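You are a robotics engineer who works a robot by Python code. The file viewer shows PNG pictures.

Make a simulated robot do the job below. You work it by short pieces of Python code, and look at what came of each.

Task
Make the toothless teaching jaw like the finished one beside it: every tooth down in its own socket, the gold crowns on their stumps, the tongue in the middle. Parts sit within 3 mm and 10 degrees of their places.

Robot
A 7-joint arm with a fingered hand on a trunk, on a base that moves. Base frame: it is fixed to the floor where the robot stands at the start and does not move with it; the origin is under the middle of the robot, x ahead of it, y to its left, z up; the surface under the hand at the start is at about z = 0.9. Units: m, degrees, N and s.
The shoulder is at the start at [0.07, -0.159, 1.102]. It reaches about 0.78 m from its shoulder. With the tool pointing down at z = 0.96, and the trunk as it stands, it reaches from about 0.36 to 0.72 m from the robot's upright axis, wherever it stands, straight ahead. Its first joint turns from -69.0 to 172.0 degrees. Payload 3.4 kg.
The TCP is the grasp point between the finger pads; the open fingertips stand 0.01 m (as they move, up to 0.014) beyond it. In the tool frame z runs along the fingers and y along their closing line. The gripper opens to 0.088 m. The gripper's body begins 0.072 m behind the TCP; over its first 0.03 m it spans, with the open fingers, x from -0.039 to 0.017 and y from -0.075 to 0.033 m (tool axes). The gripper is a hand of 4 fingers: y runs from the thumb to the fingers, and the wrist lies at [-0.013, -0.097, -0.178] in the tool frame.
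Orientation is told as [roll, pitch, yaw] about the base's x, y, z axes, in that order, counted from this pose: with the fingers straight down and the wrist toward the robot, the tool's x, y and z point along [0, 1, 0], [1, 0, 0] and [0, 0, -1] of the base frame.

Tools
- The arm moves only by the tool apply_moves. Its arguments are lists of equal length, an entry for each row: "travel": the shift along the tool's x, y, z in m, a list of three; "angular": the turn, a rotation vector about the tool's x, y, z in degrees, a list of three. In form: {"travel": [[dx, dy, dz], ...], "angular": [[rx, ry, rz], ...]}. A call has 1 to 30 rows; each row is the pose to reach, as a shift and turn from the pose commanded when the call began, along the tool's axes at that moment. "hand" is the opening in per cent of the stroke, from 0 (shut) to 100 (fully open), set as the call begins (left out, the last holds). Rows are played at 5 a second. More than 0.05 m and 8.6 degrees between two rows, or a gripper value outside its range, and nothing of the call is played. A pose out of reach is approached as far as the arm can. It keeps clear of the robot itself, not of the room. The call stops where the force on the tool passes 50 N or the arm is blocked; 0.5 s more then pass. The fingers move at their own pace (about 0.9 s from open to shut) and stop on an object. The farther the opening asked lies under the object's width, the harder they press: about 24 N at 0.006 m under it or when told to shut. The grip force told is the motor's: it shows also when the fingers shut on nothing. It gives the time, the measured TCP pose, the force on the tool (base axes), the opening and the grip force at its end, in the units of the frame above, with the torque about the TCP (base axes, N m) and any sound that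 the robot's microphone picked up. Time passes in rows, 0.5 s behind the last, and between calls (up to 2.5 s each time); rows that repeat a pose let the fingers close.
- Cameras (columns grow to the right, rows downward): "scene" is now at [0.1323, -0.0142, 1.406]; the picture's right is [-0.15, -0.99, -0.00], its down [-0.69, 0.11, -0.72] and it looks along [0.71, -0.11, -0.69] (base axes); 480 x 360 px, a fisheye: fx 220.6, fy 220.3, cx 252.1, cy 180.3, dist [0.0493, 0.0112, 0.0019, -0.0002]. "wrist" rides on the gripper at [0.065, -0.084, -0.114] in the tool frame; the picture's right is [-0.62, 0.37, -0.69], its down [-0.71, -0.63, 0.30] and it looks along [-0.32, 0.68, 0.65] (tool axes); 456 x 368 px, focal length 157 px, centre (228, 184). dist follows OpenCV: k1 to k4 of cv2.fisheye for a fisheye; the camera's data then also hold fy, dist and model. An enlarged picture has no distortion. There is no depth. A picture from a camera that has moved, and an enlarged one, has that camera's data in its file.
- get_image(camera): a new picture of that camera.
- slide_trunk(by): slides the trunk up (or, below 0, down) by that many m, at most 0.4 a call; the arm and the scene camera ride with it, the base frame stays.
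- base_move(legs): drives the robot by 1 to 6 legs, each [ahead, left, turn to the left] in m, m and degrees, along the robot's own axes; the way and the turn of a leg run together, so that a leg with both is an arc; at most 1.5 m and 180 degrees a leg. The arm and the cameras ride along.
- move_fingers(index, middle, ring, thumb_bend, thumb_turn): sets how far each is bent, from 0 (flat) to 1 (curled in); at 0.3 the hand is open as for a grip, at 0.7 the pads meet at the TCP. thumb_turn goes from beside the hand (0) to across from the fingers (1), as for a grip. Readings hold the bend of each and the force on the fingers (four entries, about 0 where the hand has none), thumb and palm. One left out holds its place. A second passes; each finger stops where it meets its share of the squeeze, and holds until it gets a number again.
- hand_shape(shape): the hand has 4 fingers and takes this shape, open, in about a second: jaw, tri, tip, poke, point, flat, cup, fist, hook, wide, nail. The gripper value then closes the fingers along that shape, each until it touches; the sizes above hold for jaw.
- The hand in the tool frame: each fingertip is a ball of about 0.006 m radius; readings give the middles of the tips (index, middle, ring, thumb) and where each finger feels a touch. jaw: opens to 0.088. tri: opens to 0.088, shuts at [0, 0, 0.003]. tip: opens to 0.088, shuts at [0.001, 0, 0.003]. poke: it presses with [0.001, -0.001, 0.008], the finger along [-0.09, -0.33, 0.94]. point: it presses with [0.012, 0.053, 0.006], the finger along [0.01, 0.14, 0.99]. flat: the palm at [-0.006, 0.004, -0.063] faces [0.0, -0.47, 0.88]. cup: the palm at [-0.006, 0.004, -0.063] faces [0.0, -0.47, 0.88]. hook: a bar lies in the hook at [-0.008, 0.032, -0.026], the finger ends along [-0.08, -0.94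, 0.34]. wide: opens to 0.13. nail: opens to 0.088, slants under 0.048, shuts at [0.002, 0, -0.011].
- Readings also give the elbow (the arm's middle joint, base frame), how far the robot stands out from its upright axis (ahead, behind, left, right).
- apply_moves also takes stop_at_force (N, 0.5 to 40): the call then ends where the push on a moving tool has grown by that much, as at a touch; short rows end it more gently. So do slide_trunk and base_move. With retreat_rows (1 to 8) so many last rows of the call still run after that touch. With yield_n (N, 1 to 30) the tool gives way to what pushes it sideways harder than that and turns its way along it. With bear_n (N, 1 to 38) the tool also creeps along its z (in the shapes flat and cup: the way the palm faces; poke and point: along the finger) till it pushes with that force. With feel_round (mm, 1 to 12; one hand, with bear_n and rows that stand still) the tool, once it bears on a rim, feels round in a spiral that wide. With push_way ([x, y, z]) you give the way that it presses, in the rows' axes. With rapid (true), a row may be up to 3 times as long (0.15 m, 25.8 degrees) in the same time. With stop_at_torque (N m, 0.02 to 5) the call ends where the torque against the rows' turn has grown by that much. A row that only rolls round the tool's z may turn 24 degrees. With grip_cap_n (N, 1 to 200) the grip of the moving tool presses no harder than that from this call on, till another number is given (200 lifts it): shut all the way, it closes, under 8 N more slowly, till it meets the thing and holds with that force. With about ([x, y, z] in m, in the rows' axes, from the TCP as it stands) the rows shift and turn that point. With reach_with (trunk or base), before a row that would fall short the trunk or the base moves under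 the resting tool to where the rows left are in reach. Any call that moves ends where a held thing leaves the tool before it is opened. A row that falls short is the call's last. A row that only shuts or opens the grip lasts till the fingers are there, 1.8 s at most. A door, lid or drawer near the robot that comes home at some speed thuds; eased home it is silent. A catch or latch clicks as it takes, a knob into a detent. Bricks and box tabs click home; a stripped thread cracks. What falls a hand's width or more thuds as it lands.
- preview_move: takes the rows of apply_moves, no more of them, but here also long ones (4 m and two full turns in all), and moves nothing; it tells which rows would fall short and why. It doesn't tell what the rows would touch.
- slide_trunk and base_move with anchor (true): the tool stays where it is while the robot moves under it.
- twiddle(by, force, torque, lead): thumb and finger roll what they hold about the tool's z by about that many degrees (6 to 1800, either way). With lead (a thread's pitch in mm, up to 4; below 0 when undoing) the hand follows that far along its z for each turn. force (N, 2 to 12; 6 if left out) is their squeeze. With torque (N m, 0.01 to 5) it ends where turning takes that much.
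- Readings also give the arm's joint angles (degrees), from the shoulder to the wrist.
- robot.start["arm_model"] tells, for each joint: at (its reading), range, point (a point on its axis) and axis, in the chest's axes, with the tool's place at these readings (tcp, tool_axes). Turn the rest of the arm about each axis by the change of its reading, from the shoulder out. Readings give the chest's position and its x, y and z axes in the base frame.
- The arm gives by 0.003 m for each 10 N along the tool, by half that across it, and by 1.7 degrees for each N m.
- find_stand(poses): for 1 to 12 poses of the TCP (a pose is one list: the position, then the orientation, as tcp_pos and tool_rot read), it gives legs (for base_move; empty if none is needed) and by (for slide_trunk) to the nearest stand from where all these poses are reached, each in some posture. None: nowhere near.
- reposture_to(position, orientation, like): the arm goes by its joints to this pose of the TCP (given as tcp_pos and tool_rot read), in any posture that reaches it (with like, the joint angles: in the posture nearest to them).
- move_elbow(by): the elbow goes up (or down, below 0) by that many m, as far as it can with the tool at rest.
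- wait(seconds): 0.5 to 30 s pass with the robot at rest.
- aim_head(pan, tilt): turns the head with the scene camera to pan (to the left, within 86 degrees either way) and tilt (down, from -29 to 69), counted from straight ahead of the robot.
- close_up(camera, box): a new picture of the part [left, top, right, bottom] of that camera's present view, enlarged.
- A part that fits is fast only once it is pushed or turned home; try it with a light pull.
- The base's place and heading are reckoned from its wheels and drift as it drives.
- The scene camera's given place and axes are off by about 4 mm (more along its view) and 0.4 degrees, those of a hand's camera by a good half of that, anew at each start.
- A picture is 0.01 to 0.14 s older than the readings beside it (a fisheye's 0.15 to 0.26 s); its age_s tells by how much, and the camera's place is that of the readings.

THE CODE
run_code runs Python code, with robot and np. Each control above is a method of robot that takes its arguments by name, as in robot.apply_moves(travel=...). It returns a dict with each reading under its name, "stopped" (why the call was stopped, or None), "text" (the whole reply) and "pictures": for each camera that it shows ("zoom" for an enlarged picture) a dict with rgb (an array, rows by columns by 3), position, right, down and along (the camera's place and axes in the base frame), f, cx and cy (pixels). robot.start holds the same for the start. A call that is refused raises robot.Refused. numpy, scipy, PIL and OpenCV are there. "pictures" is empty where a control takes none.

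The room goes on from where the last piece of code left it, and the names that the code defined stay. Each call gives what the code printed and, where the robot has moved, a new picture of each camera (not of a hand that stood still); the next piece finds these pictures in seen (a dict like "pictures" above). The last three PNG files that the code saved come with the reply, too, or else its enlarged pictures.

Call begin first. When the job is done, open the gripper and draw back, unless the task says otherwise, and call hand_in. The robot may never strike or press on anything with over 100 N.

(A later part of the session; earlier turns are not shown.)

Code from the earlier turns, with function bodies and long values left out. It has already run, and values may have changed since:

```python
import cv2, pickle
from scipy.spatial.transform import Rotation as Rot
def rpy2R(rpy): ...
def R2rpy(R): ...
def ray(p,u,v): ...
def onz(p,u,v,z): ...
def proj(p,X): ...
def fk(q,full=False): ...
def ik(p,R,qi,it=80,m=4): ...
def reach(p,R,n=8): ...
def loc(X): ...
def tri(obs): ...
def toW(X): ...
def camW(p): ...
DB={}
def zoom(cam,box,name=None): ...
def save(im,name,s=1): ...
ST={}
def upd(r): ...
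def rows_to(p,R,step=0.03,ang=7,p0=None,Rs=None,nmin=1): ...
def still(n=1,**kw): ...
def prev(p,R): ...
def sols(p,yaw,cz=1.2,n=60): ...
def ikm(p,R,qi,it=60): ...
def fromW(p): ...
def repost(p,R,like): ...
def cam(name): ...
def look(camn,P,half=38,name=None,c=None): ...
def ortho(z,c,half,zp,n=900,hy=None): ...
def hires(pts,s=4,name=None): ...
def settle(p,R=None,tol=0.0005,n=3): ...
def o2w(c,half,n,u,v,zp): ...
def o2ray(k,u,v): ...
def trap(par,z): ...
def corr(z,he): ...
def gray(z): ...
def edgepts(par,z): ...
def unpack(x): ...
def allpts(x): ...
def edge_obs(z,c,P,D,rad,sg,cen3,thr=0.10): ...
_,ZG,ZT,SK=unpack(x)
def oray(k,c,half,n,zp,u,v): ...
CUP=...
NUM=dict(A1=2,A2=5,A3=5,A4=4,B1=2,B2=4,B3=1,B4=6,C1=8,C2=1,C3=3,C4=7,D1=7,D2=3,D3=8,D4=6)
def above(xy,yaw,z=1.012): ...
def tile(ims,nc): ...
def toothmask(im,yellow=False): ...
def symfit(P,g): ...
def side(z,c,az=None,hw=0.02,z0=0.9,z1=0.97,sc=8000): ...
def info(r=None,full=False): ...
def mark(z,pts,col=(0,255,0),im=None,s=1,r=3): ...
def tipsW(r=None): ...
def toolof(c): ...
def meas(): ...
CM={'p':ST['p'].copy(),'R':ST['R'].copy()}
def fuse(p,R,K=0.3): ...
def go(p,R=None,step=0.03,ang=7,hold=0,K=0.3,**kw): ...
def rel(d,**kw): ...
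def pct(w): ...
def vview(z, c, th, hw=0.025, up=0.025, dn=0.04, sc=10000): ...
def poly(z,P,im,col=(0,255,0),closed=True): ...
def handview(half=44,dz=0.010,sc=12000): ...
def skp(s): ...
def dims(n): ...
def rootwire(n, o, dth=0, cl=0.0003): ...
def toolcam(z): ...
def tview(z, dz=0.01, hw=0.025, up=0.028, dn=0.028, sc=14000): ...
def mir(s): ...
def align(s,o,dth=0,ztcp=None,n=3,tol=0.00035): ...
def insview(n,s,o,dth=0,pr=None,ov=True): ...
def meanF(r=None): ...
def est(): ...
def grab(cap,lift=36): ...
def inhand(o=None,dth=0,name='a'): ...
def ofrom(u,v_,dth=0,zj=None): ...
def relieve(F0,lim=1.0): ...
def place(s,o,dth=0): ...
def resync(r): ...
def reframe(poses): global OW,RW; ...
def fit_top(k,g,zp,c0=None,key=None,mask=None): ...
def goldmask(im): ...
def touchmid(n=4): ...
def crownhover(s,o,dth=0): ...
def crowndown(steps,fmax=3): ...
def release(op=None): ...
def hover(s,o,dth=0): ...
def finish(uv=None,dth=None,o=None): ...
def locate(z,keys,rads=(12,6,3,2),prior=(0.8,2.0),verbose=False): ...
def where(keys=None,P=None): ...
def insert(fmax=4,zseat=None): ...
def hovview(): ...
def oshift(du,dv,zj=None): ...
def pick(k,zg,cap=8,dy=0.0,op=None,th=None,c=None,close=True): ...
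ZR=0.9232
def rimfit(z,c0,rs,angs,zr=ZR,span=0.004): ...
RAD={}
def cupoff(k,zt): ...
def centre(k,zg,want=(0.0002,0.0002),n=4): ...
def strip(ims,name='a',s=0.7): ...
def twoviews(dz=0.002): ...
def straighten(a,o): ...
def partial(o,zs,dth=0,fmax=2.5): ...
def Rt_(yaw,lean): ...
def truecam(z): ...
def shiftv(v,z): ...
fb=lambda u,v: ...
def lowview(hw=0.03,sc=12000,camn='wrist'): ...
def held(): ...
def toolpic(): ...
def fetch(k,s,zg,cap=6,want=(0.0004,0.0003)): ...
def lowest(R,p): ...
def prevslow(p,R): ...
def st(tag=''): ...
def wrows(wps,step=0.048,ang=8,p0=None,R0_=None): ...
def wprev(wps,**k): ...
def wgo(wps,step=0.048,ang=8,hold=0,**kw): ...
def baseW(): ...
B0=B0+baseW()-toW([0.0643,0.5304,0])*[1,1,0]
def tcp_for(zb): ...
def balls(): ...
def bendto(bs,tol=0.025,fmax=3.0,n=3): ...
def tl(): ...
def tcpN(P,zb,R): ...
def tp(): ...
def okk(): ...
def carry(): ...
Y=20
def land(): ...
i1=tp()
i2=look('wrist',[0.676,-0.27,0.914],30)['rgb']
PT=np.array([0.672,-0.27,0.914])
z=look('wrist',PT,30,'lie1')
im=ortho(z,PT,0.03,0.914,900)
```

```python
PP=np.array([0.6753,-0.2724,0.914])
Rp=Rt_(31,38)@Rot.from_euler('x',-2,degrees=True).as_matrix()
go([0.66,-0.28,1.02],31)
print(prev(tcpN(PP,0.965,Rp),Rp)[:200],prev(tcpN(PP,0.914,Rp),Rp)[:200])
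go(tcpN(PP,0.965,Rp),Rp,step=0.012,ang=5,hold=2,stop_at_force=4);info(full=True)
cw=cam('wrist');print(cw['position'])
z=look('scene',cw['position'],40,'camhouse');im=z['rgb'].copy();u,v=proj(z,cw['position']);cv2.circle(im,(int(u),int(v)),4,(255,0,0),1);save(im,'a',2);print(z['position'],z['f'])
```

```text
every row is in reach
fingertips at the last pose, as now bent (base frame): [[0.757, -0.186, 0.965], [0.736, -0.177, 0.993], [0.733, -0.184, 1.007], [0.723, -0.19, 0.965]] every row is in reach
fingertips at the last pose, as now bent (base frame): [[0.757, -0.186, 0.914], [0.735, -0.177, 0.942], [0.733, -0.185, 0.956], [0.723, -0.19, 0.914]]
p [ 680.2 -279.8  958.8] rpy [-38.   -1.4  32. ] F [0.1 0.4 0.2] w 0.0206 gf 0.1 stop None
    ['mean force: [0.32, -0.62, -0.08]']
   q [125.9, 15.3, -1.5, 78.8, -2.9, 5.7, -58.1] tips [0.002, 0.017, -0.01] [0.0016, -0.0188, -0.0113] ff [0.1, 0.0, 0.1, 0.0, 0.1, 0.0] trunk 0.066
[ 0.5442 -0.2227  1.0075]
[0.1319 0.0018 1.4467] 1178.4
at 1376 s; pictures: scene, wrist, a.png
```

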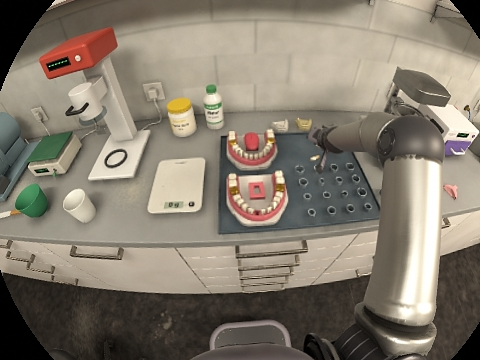

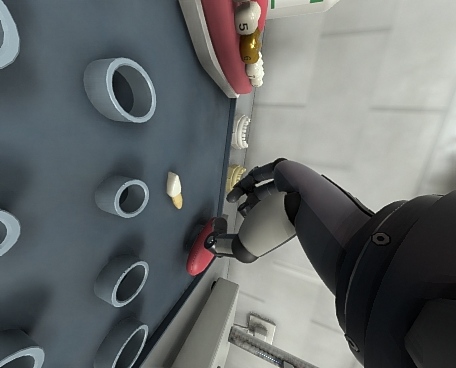

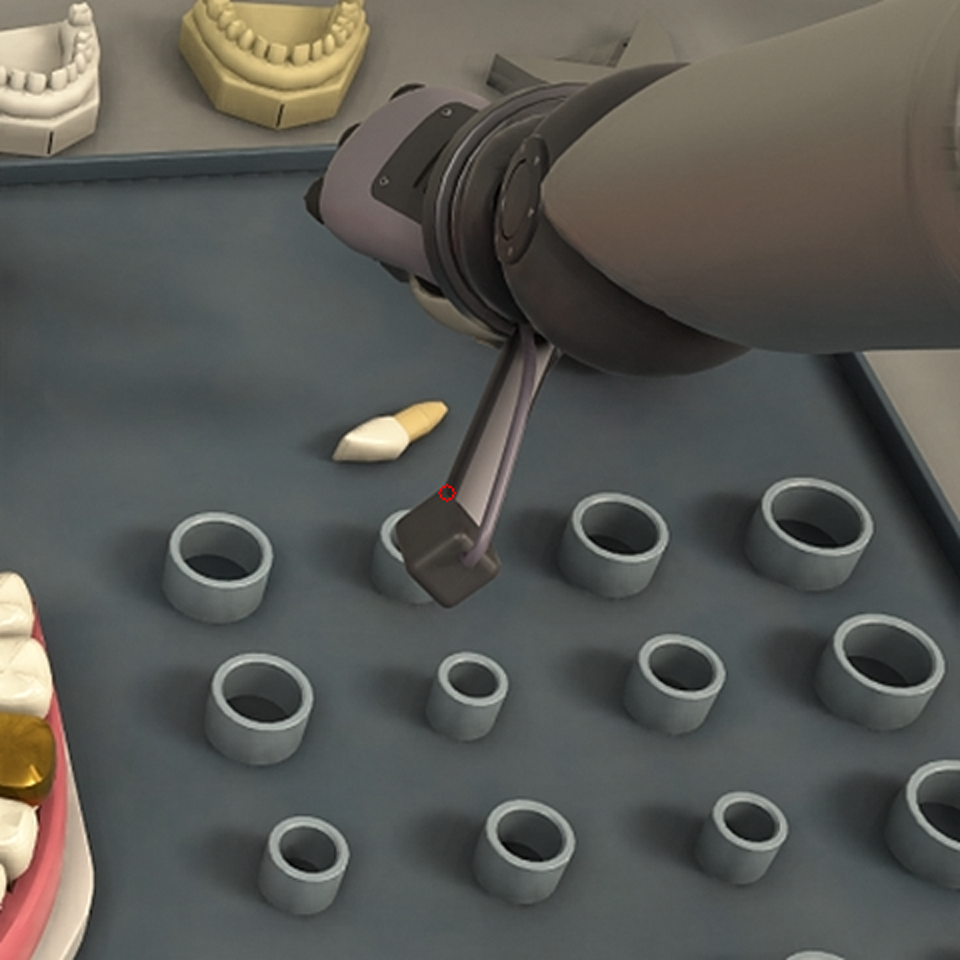

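```python
Rp=Rt_(31,40)@Rot.from_euler('x',-2,degrees=True).as_matrix();B0=np.zeros(3)
go(tcpN(PP,0.935,Rp),Rp,step=0.008,hold=2,stop_at_force=3,hand=pct(0.022));i1=look('wrist',PP+[0,0,0.008],32)['rgb']
go(tcpN(PP,0.920,Rp),Rp,step=0.004,hold=3,stop_at_force=2,K=0);info();print(balls(),(est()-ST['p'])*1e3)
z=look('wrist',PP,26);i2=z['rgb'];save(np.hstack([i1,i2]),'a',2)
save(look('scene',PP,18)['rgb'],'b',2)
```

```text
p [ 680.3 -279.9  912.7] rpy [-40.   -1.6  32. ] F [-0.4  0.5 -0.3] w 0.0206 gf 0.1 stop None
    ['mean force: [-0.22, -0.2, 0.03]']
[[690.3, -264.3, 919.5], [659.7, -282.8, 919.8]] [ 0.5407 -0.3774  0.7051]
at 1379 s; pictures: scene, wrist, a.png, b.png
```

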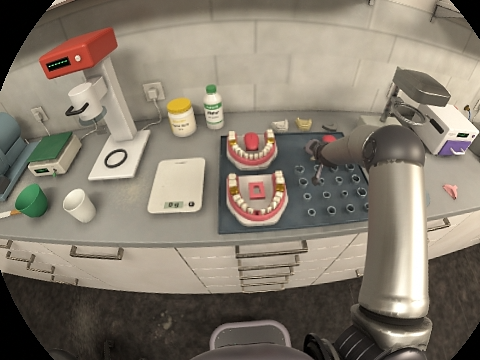

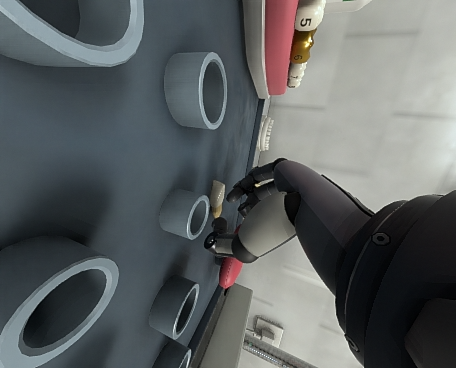

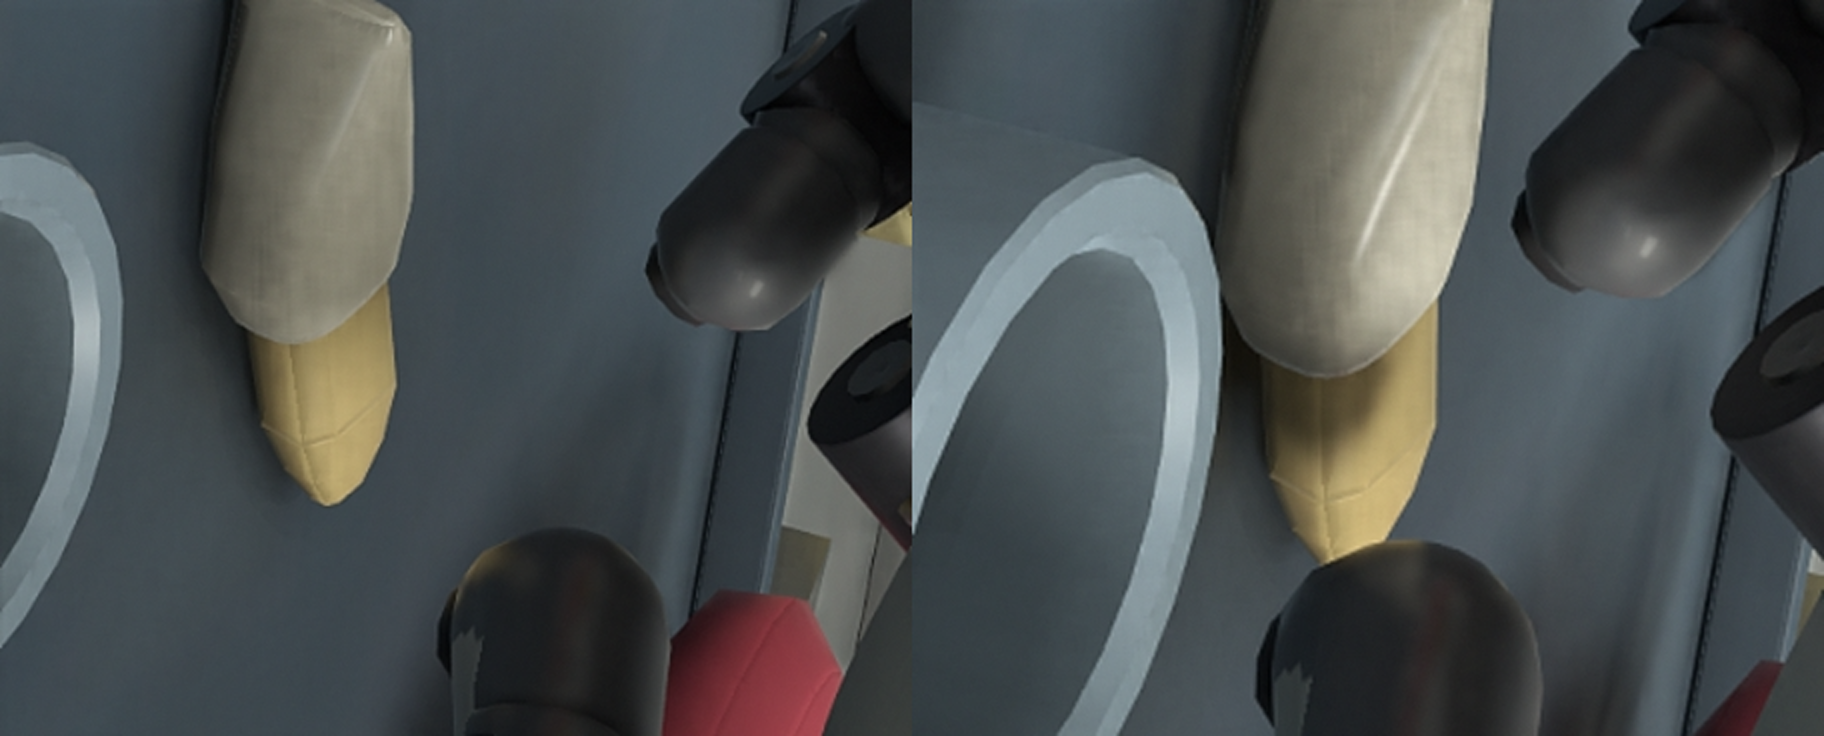

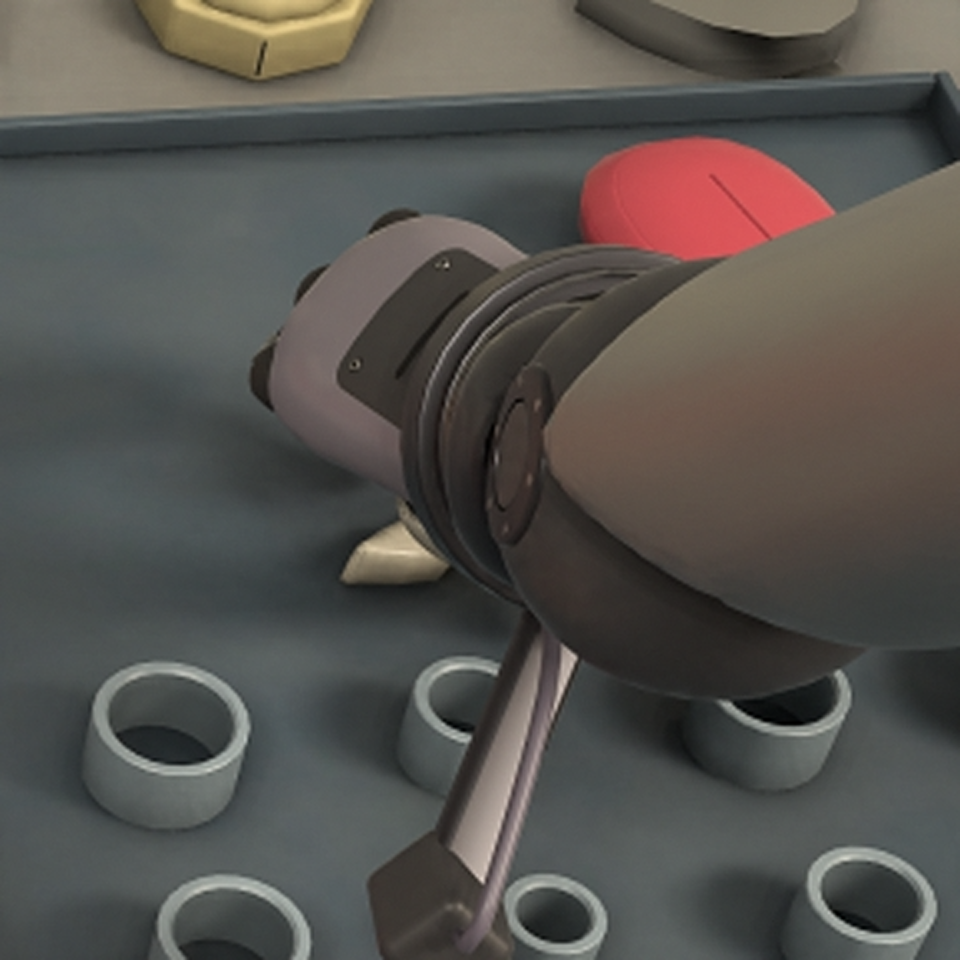

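```python
go(tcpN(PP+[0,0.0006,0],0.9135,Rp),Rp,step=0.0015,hold=3,stop_at_force=1.5,K=0);info();print(balls())
def tp(): return look('wrist',ST['p']+ST['R']@[0.004,0,-0.009],30)['rgb']
ims=[tp()]
r=still(5,hand=0,grip_cap_n=5);tl();print(ST['F'].round(1));ims.append(tp())
go(CM['p']+[0,0,0.008],step=0.004,hold=1,K=0);tl();ims.append(tp())
upd(robot.wait(seconds=4));tl();ims.append(tp())
save(np.hstack(ims),'a')
```

```text
p [ 679.5 -278.5  907.1] rpy [-40.   -1.6  32. ] F [-0.1 -0.3  0.2] w 0.0206 gf 0.1 stop None
    ['mean force: [-0.05, 0.08, 0.19]']
[[689.5, -262.9, 913.9], [658.9, -281.4, 914.2]]
t 1382.3 w 0.0041 gf 3.3 ff 3.0 2.7 touch [0.003, 0.0013, -0.0098] [0.0032, -0.008, -0.0097] tips [0.0032, 0.0063, -0.0105] [0.0024, -0.0125, -0.0119] None
[ 0.1 -0.6  0.6]
t 1383.6 w 0.0039 gf 2.7 ff 2.8 2.9 touch [0.0032, 0.0021, -0.0085] [0.002, -0.0082, -0.0092] tips [0.0032, 0.0063, -0.0105] [0.0024, -0.0125, -0.0119] None
t 1387.6 w 0.0039 gf 3.0 ff 2.9 2.8 touch [0.0033, 0.0017, -0.0093] [0.002, -0.0081, -0.0088] tips [0.0032, 0.0063, -0.0105] [0.0024, -0.0125, -0.0119] None
at 1388 s; pictures: scene, wrist, a.png
```

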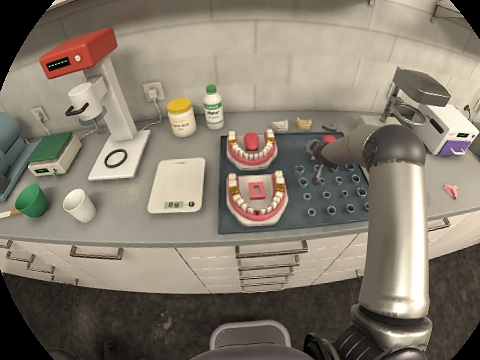

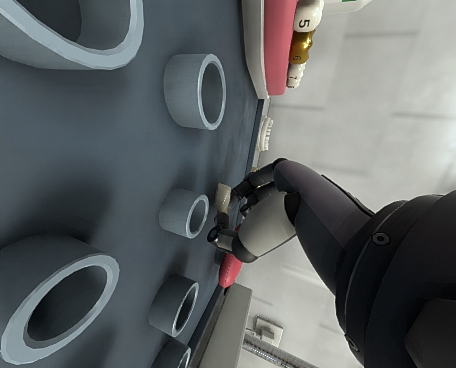

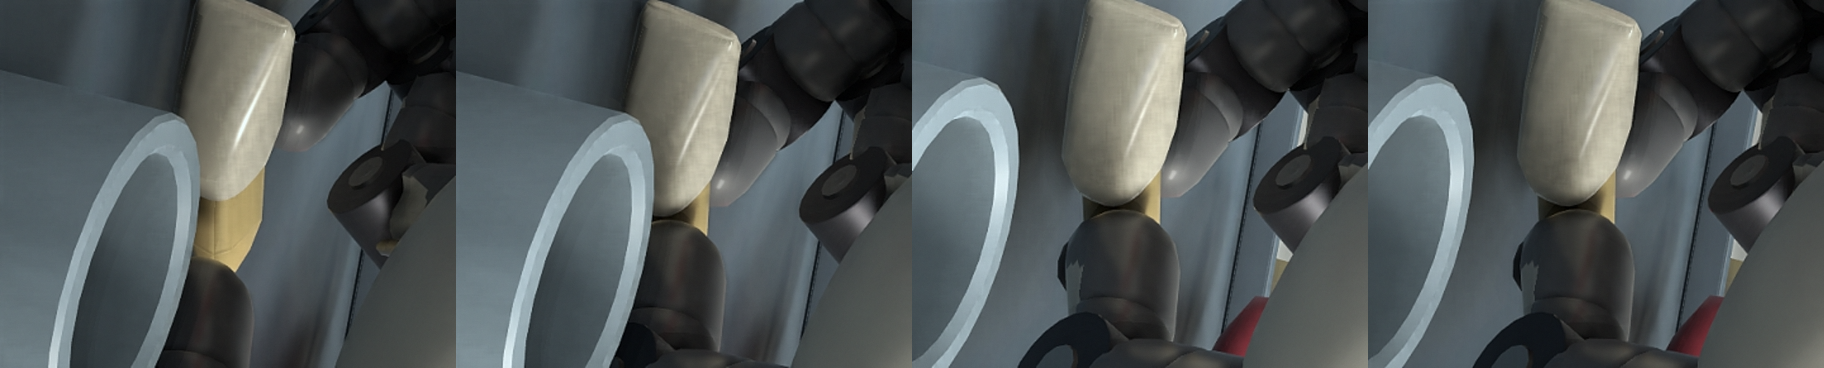

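```python
droot=Rp.T@np.array([np.cos(np.radians(-59.1)),np.sin(np.radians(-59.1)),0]);print(droot)
midG=np.array([0.003,-0.003,-0.0105])
def Rup(yaw,lean=-50): return Rt_(yaw,lean)
def tcpG(P,R): return np.array(P)-R@midG
for k in ('B3','C2'):
  for yaw in (-30,-45,-60):
    R1=Rup(yaw);c=CUP[k]
    wp=[(tcpG([0.66,-0.275,0.96],Rp),Rp),(tcpG([0.60,-0.285,0.975],Rt_(0,0)),Rt_(0,0)),(tcpG([*c,0.965],R1),R1),(tcpG([*c,0.934],R1),R1)]
    print(k,yaw,(R1@droot).round(2),wprev(wp))
```

```text
[-0.766  -0.0242  0.6423]
B3 -30 [-0.02  0.01 -1.  ] (17, 'every row is in reach')
B3 -45 [-0.02  0.02 -1.  ] (18, 'every row is in reach')
B3 -60 [-0.01  0.02 -1.  ] (19, 'every row is in reach')
C2 -30 [-0.02  0.01 -1.  ] (17, 'every row is in reach')
C2 -45 [-0.02  0.02 -1.  ] (18, 'every row is in reach')
C2 -60 [-0.01  0.02 -1.  ] (19, 'every row is in reach')
at 1388 s; pictures: scene, wrist
```

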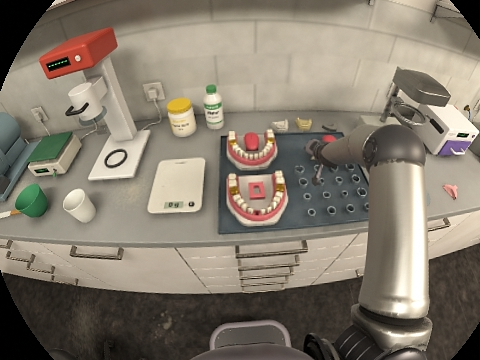

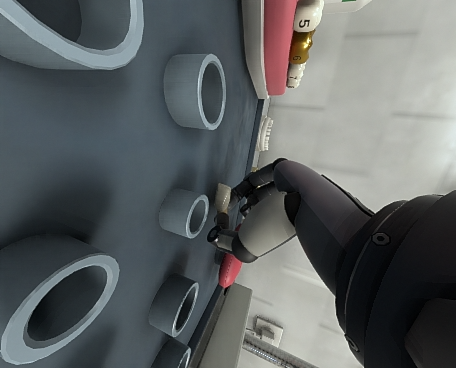

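```python
R1=Rup(-48);c=CUP['B3']
wgo([(tcpG([0.665,-0.275,0.96],Rp),Rp),(tcpG([0.59,-0.295,0.975],Rt_(0,0)),Rt_(0,0)),(tcpG([*c,0.965],R1),R1)],step=0.03,ang=7)
if okk():
    go(tcpG([*c,0.948],R1),R1,step=0.006,hold=3,stop_at_force=2);okk();info()
Pn=ST['p']+ST['R']@midG;print(Pn,Pn+ST['R']@droot*0.017)
z=look('wrist',Pn-[0,0,0.008],40,'up1');zs=look('scene',Pn-[0,0,0.008],14,'up1s')
save(z['rgb'],'a',2);save(zs['rgb'],'b',2)
```

```text
t 1392.3 w 0.0033 gf 2.8 ff 1.9 2.0 touch [0.0041, 0.0005, -0.0063] [0.0041, -0.0091, -0.0046] tips [0.0037, 0.0054, -0.0106] [0.0027, -0.0115, -0.0115] None
t 1394.5 w 0.0019 gf 2.9 ff 2.5 2.5 touch [0.0051, 0.0011, -0.0067] [0.0058, -0.009, -0.0061] tips [0.0041, 0.0046, -0.0111] [0.0027, -0.0115, -0.0115] None
p [ 510.  -320.5  938.9] rpy [ 49.8  -0.1 -48. ] F [ 0.1 -0.   0.3] w 0.0019 gf 2.9 stop None
    ['mean force: [0.04, 0.16, 0.01]', 'touch: [[0.0051, 0.0011, -0.0067], -, -, [0.0058, -0.009, -0.0061]]']
[ 0.5035 -0.3223  0.948 ] [ 0.5032 -0.3221  0.931 ]
at 1394 s; pictures: scene, wrist, a.png, b.png
```

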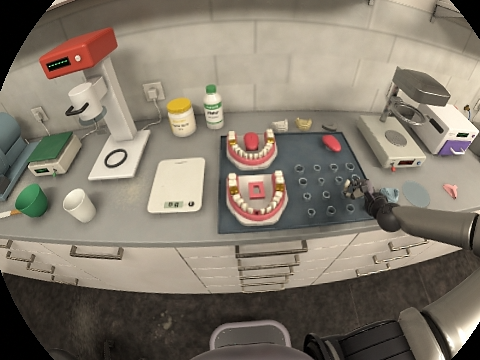

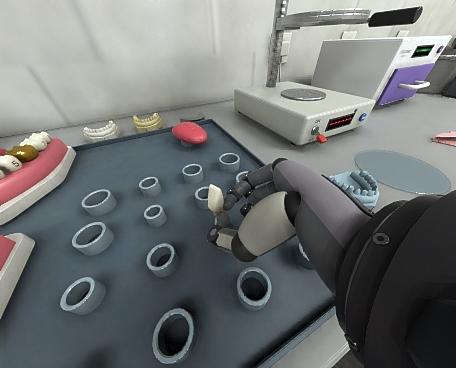

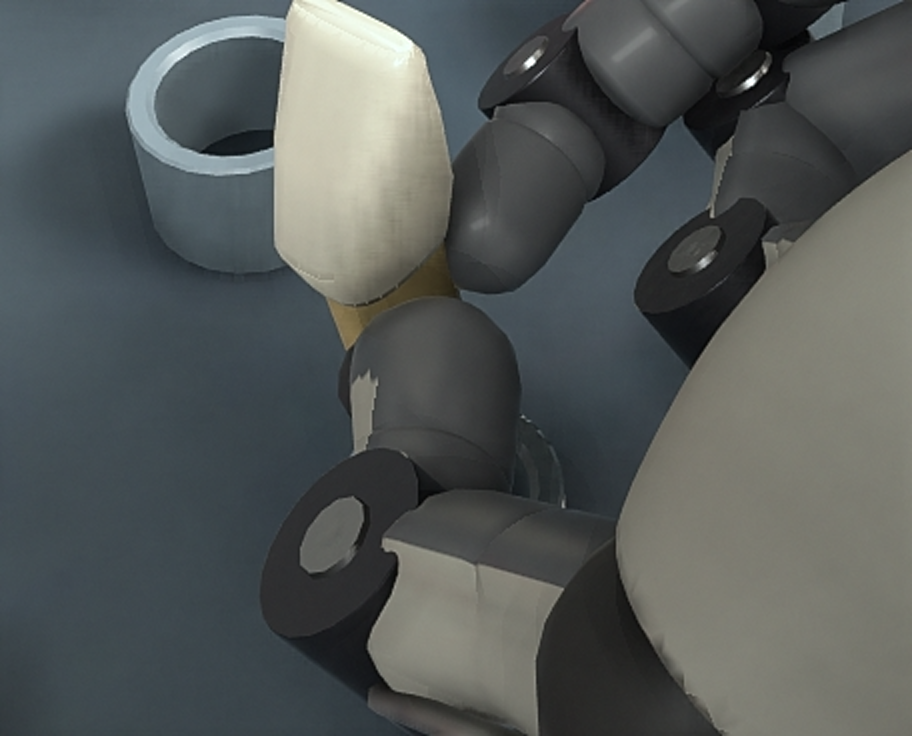

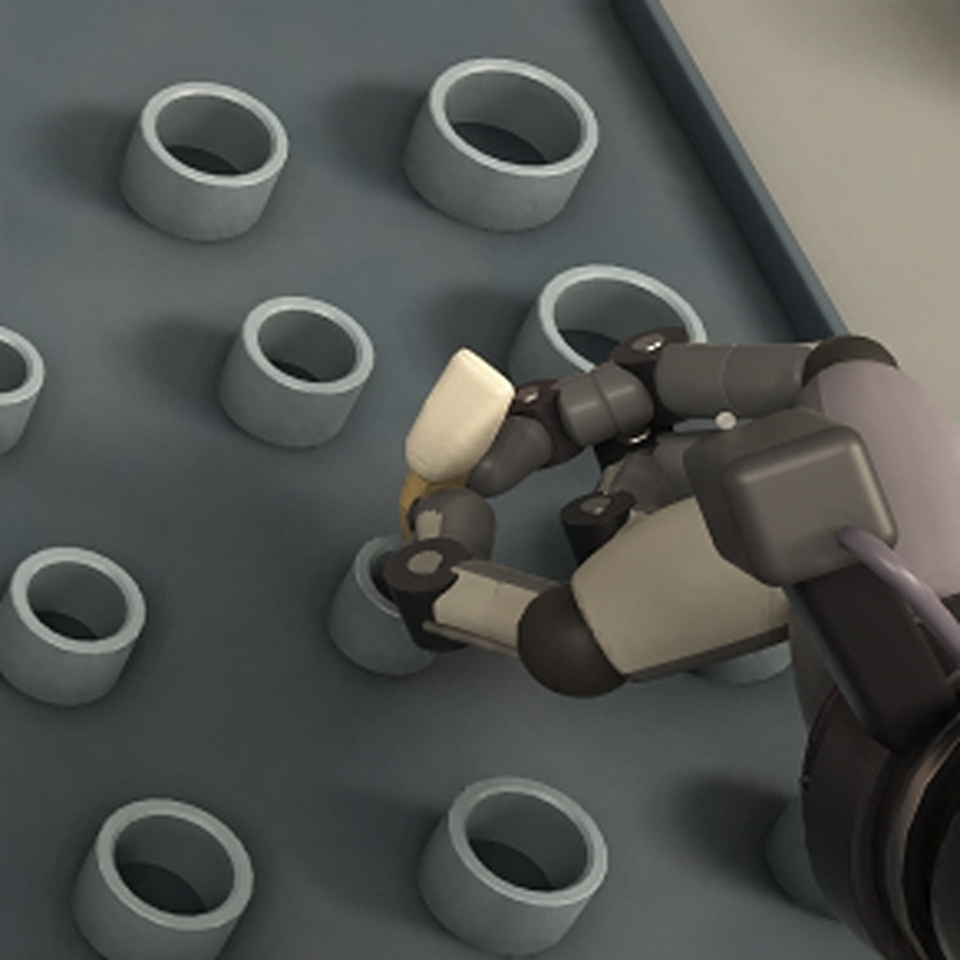

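```python
z=DB['up1'];pt,Rt=toolof(z);zt=truecam(z)
def onplane(zc,u,v,y):
    d=Rt.T@ray(zc,u/2,v/2);o=Rt.T@(zc['position']-pt);return o+d*(y-o[1])/d[1]
for y in (-0.003,-0.004):
    A=onplane(zt,355,24,y);Bb=onplane(zt,388,262,y);d=(Bb-A)/np.linalg.norm(Bb-A)
    print(y,(A*1e3).round(1),(Bb*1e3).round(1),d.round(3),np.linalg.norm(Bb-A),'W dir',(Rt@d).round(3),'base',pt+Rt@Bb,'tip',pt+Rt@(Bb+0.0205*d))
im=z['rgb'].copy();A_=np.radians(np.arange(0,360,10))
for k in ('B3','C3'): poly(z,np.c_[CUP[k][0]+0.0098*np.cos(A_),CUP[k][1]+0.0098*np.sin(A_),0*A_+ZR],im)
save(im,'a',2);print(pt,ST['p'])
```

```text
-0.003 [ 28.3  -3.  -22. ] [ 8.3 -3.  -5.8] [-0.778  0.     0.629] 0.025811989797420557 W dir [-0.014 -0.016 -1.   ] base [ 0.5094 -0.3175  0.949 ] tip [ 0.5091 -0.3179  0.9285]
-0.004 [ 28.8  -4.  -23.1] [ 9.  -4.  -7.1] [-0.778  0.     0.629] 0.025491694279863787 W dir [-0.014 -0.016 -1.   ] base [ 0.5083 -0.3172  0.9504] tip [ 0.5081 -0.3175  0.9299]
[ 0.5108 -0.3204  0.939 ] [ 0.51   -0.3205  0.9389]
at 1394 s; pictures: a.png
```

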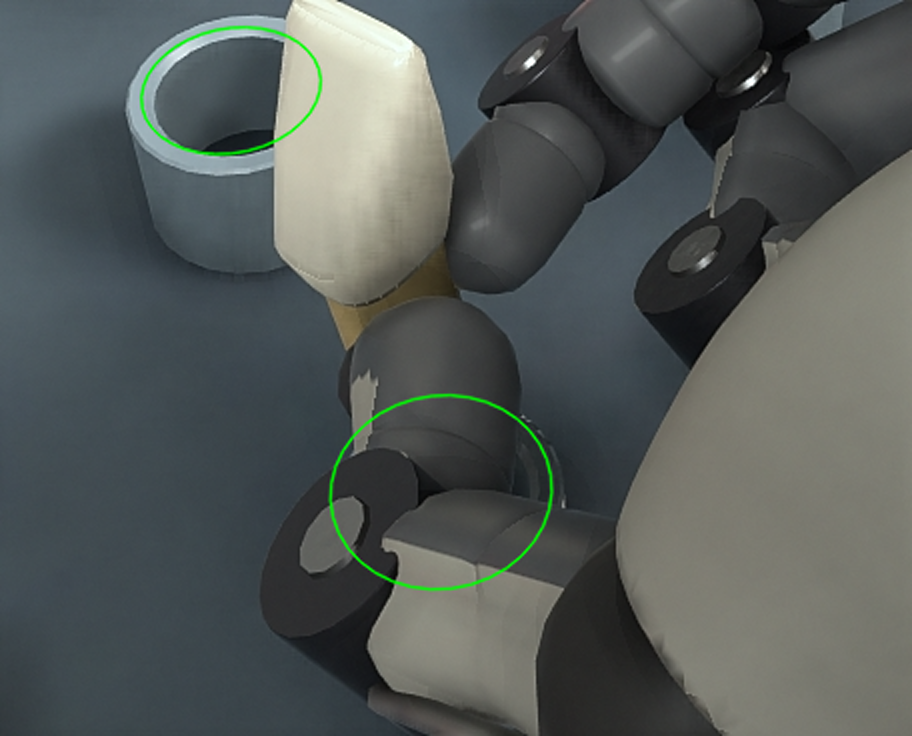

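```python
p0=CM['p']+[-0.0048,-0.0022,0]
wgo([(p0+[0,0,-0.003],R1),(p0+[0,0,-0.0175],R1)],step=0.004,hold=1,stop_at_force=2.5);tl();info()
Pn=ST['p']+ST['R']@midG;print(Pn);i1=look('wrist',Pn-[0,0,0.004],40)['rgb'];s1=look('scene',Pn,14)['rgb']
save(i1,'a',2);save(s1,'b',2)
```

```text
t 1396.2 w 0.0018 gf 3.1 ff 2.4 2.6 touch [0.0049, 0.0003, -0.0065] [0.0046, -0.0094, -0.0059] tips [0.0041, 0.0046, -0.0111] [0.0029, -0.0126, -0.0115] None
p [ 503.5 -322.3  922.2] rpy [ 49.8  -0.1 -48. ] F [-0.2  0.5  0. ] w 0.0018 gf 3.1 stop None
    ['touch: [[0.0049, 0.0003, -0.0065], -, -, [0.0046, -0.0094, -0.0059]]']
[ 0.4969 -0.3241  0.9313]
at 1396 s; pictures: scene, wrist, a.png, b.png
```

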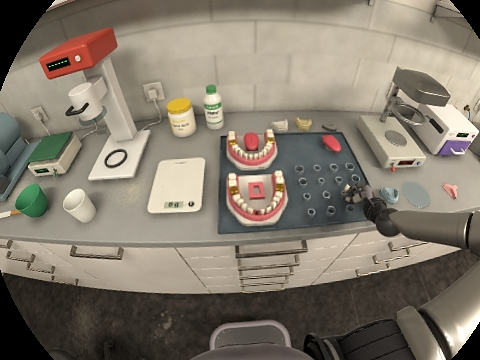

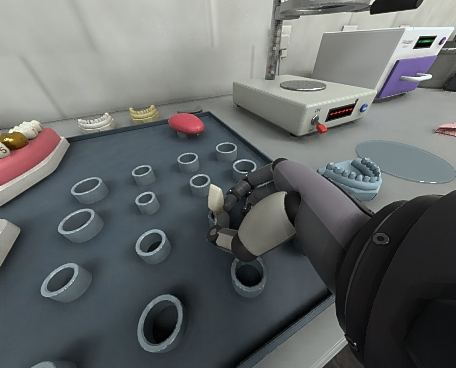

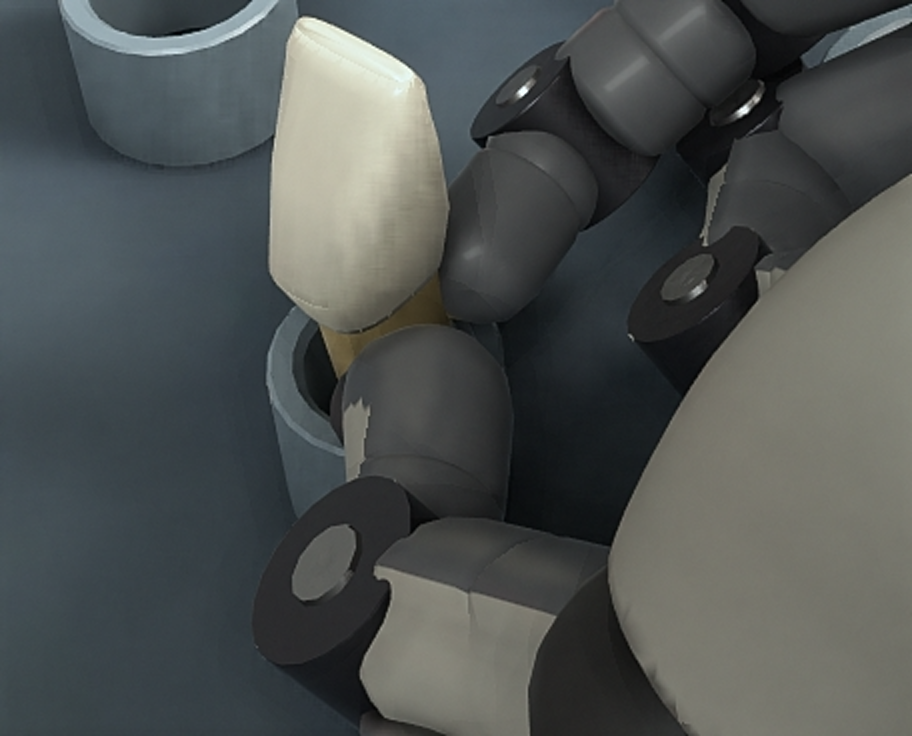

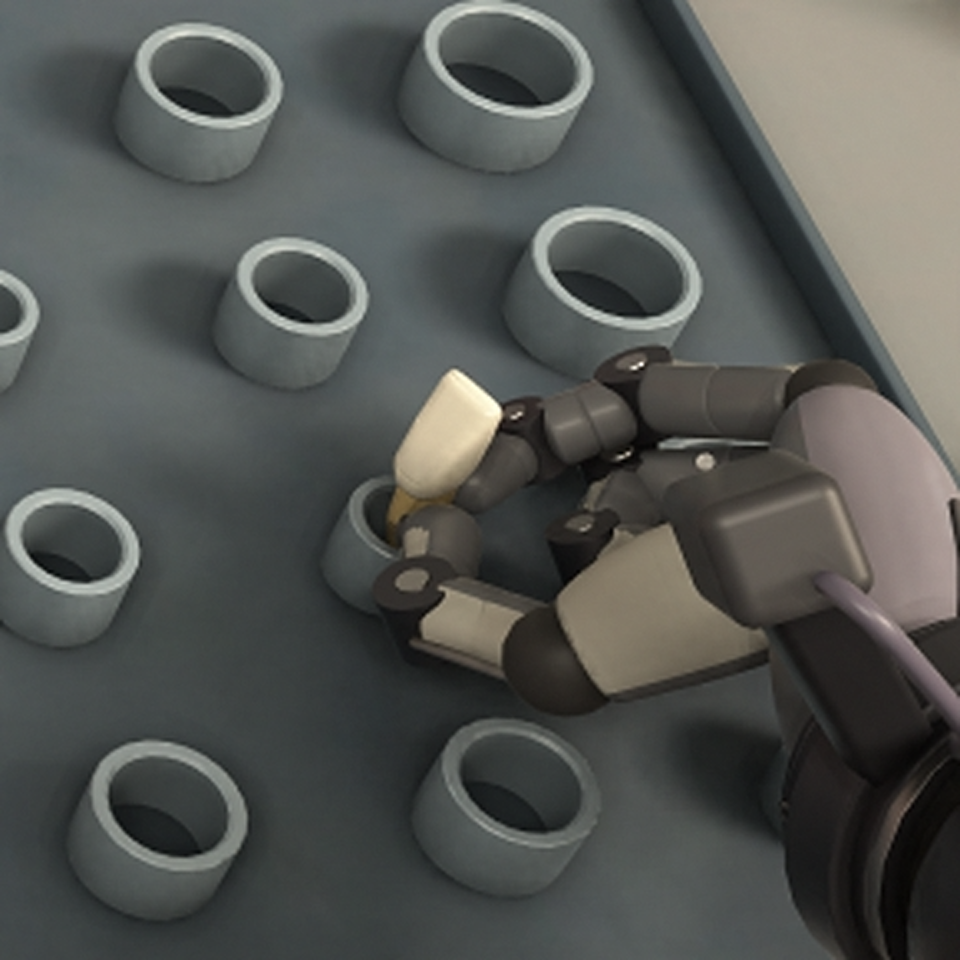

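```python
go(CM['p']+[0.0006,0.0005,-0.0025],step=0.001,hold=2,stop_at_force=1.5,K=0);tl();info()
still(4,hand=pct(0.024),grip_cap_n=6);tl();i1=look('wrist',Pn-[0,0,0.004],40)['rgb']
go(CM['p']-CM['R'][:,2]*0.025+[0,0,0.008],step=0.005,hold=1,stop_at_force=3,K=0);i2=look('wrist',Pn-[0,0,0.004],40)['rgb']
save(np.hstack([i1,i2]),'a',2);save(look('scene',Pn,14)['rgb'],'b',2)
```

```text
t 1397.7 w 0.0019 gf 3.3 ff 2.6 2.8 touch [0.0055, 0.0008, -0.0067] [0.0048, -0.0083, -0.0059] tips [0.0041, 0.0046, -0.0111] [0.0029, -0.0126, -0.0115] stopped in row 5: the force on the tool changed by as much as was asked; the commanded pose now lies on the row's line, as far along as the tool got
p [ 504.7 -320.8  920.3] rpy [ 49.8  -0.1 -48. ] F [-0.6  1.2 -0.1] w 0.0019 gf 3.3 stop stopped in row 5: the force on the tool changed by as much as was asked; the commanded pose now lies on the row's line, as far along as the tool got
    ['mean force: [-0.55, 0.18, 1.73]', 'touch: [[0.0055, 0.0008, -0.0067], -, -, [0.0048, -0.0083, -0.0059]]', "stopped in row 5: the force on the tool changed by as much as was asked; the commanded pose now lies on the row's line, as far along as the tool got"]
t 1399.2 w 0.0237 gf 0.1 ff 0.0 0.0 touch None None tips [0.002, 0.018, -0.0117] [0.0015, -0.0186, -0.0118] None
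at 1401 s; pictures: scene, wrist, a.png, b.png
```

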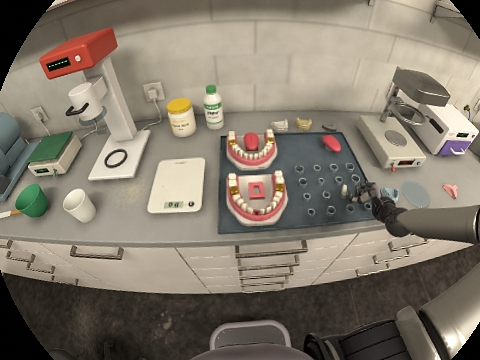

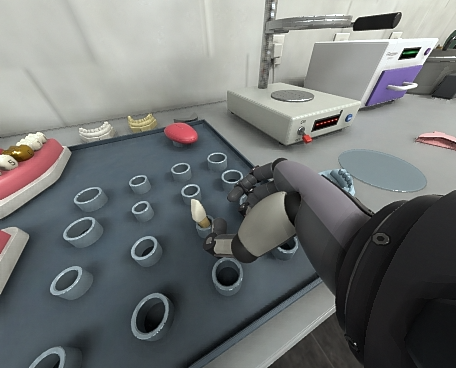

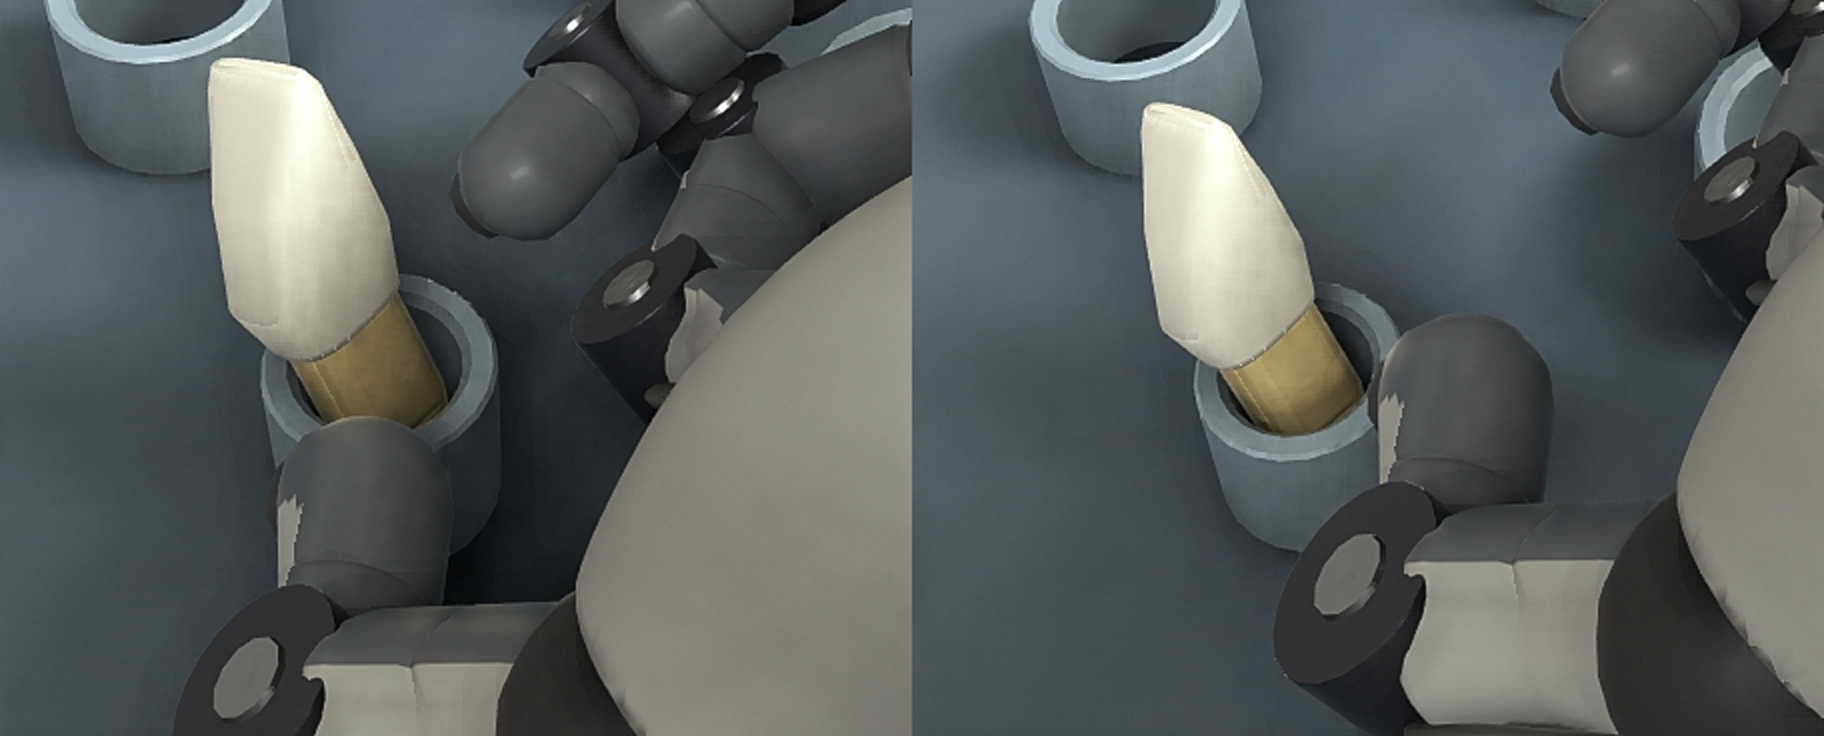

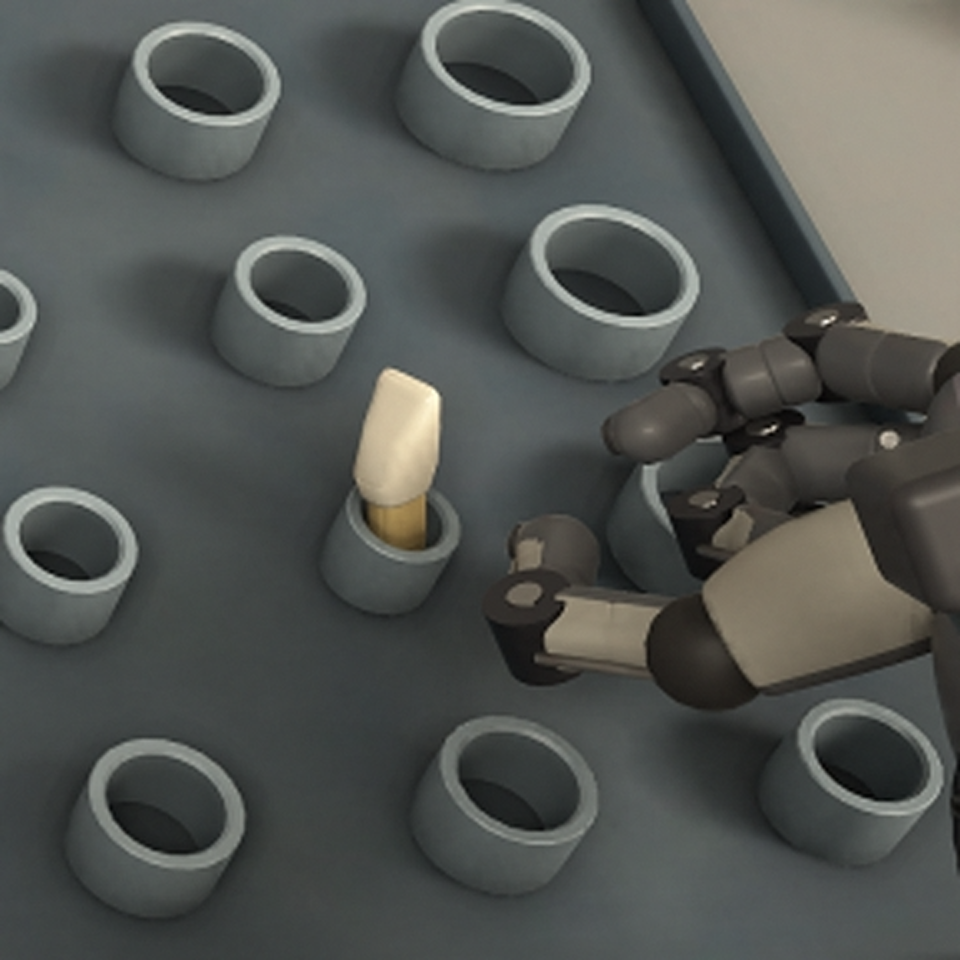

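```python
go(CM['p']+[0,0,0.06],step=0.015);go([0.50,-0.33,1.02],-45,ang=7)
still(1,grip_cap_n=30);upd(robot.hand_shape(shape='tip'))
c=CUP['B3'];PB=np.r_[c,0.935]
go(above(c,-45,1.0),-45,hold=2);z=look('wrist',PB,34,'topB3b');im=ortho(z,PB,0.02,0.94,800);save(im,'a');print(z['position'])
print(SK['L1'],SK['R1'])
```

```text
[ 0.5037 -0.32    1.1151]
[ 0.4449 -0.038  -0.1649  0.0097  0.0062  0.0099] [ 0.4448 -0.052   0.1518  0.0097  0.0062  0.0099]
at 1409 s; pictures: scene, wrist, a.png
```

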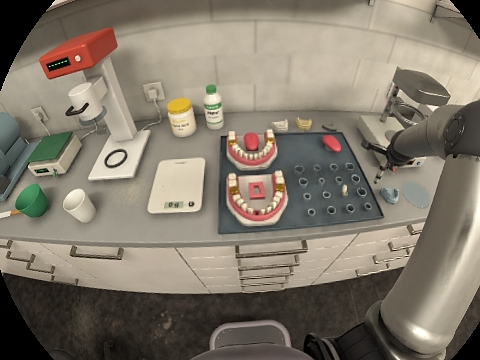

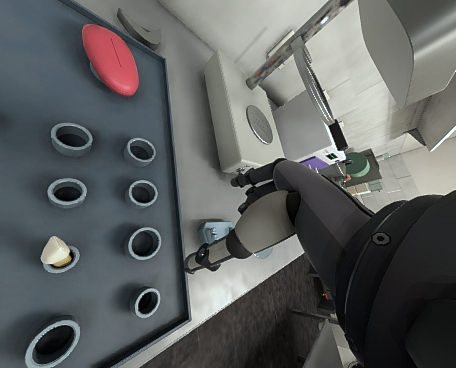

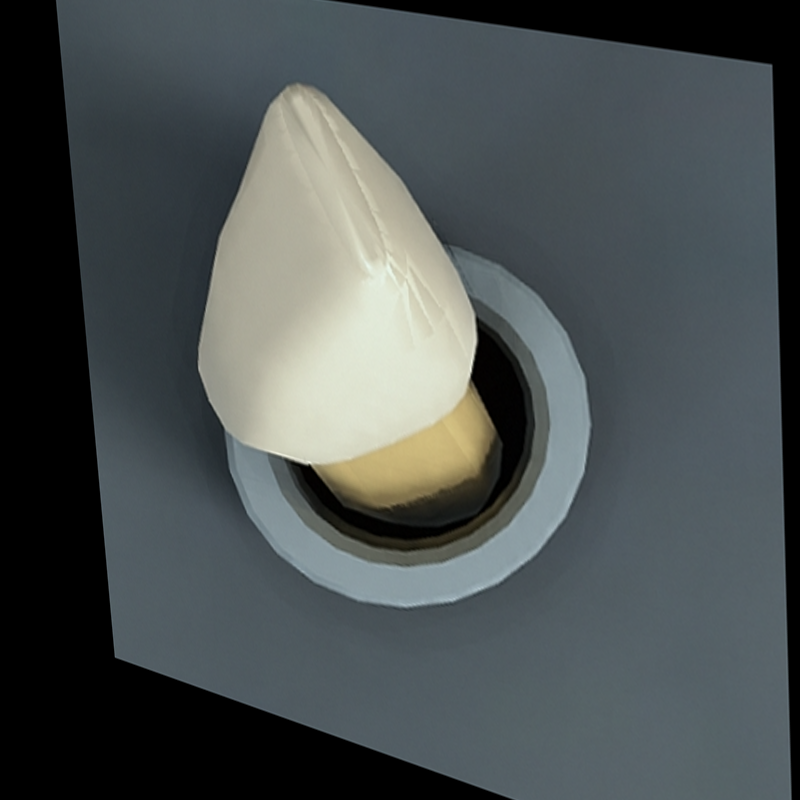

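```python
go([0.50,-0.33,1.02],0);go([0.505,-0.315,1.02],114,hand=pct(0.03));go([0.505,-0.30,0.985],114,hold=2)
z=look('wrist',PB,26,'sideB3');print(z['position']);save(z['rgb'],'a',2)
for lean in (0,-10,-15,-20): print(lean,prevslow([0.507,-0.319,0.9315],Rt_(114,lean)))
save(side(z,[0.505,-0.320],az=24,hw=0.03,z0=0.905,z1=0.96,sc=14000),'b')
```

```text
[ 0.4802 -0.4047  1.1   ]
0 every row is in reach
-10 every row is in reach
-15 every row is in reach
-20 would fall short: row 8, 9, 10, 11, 12, 13, 14, 15, 16, 17, 18, 19, 20, 21, 22, 23, 24, 25, 26, 27, 28, 29, 30 (row 8: joint 6 at its end (1 is at the
at 1419 s; pictures: scene, wrist, a.png, b.png
```

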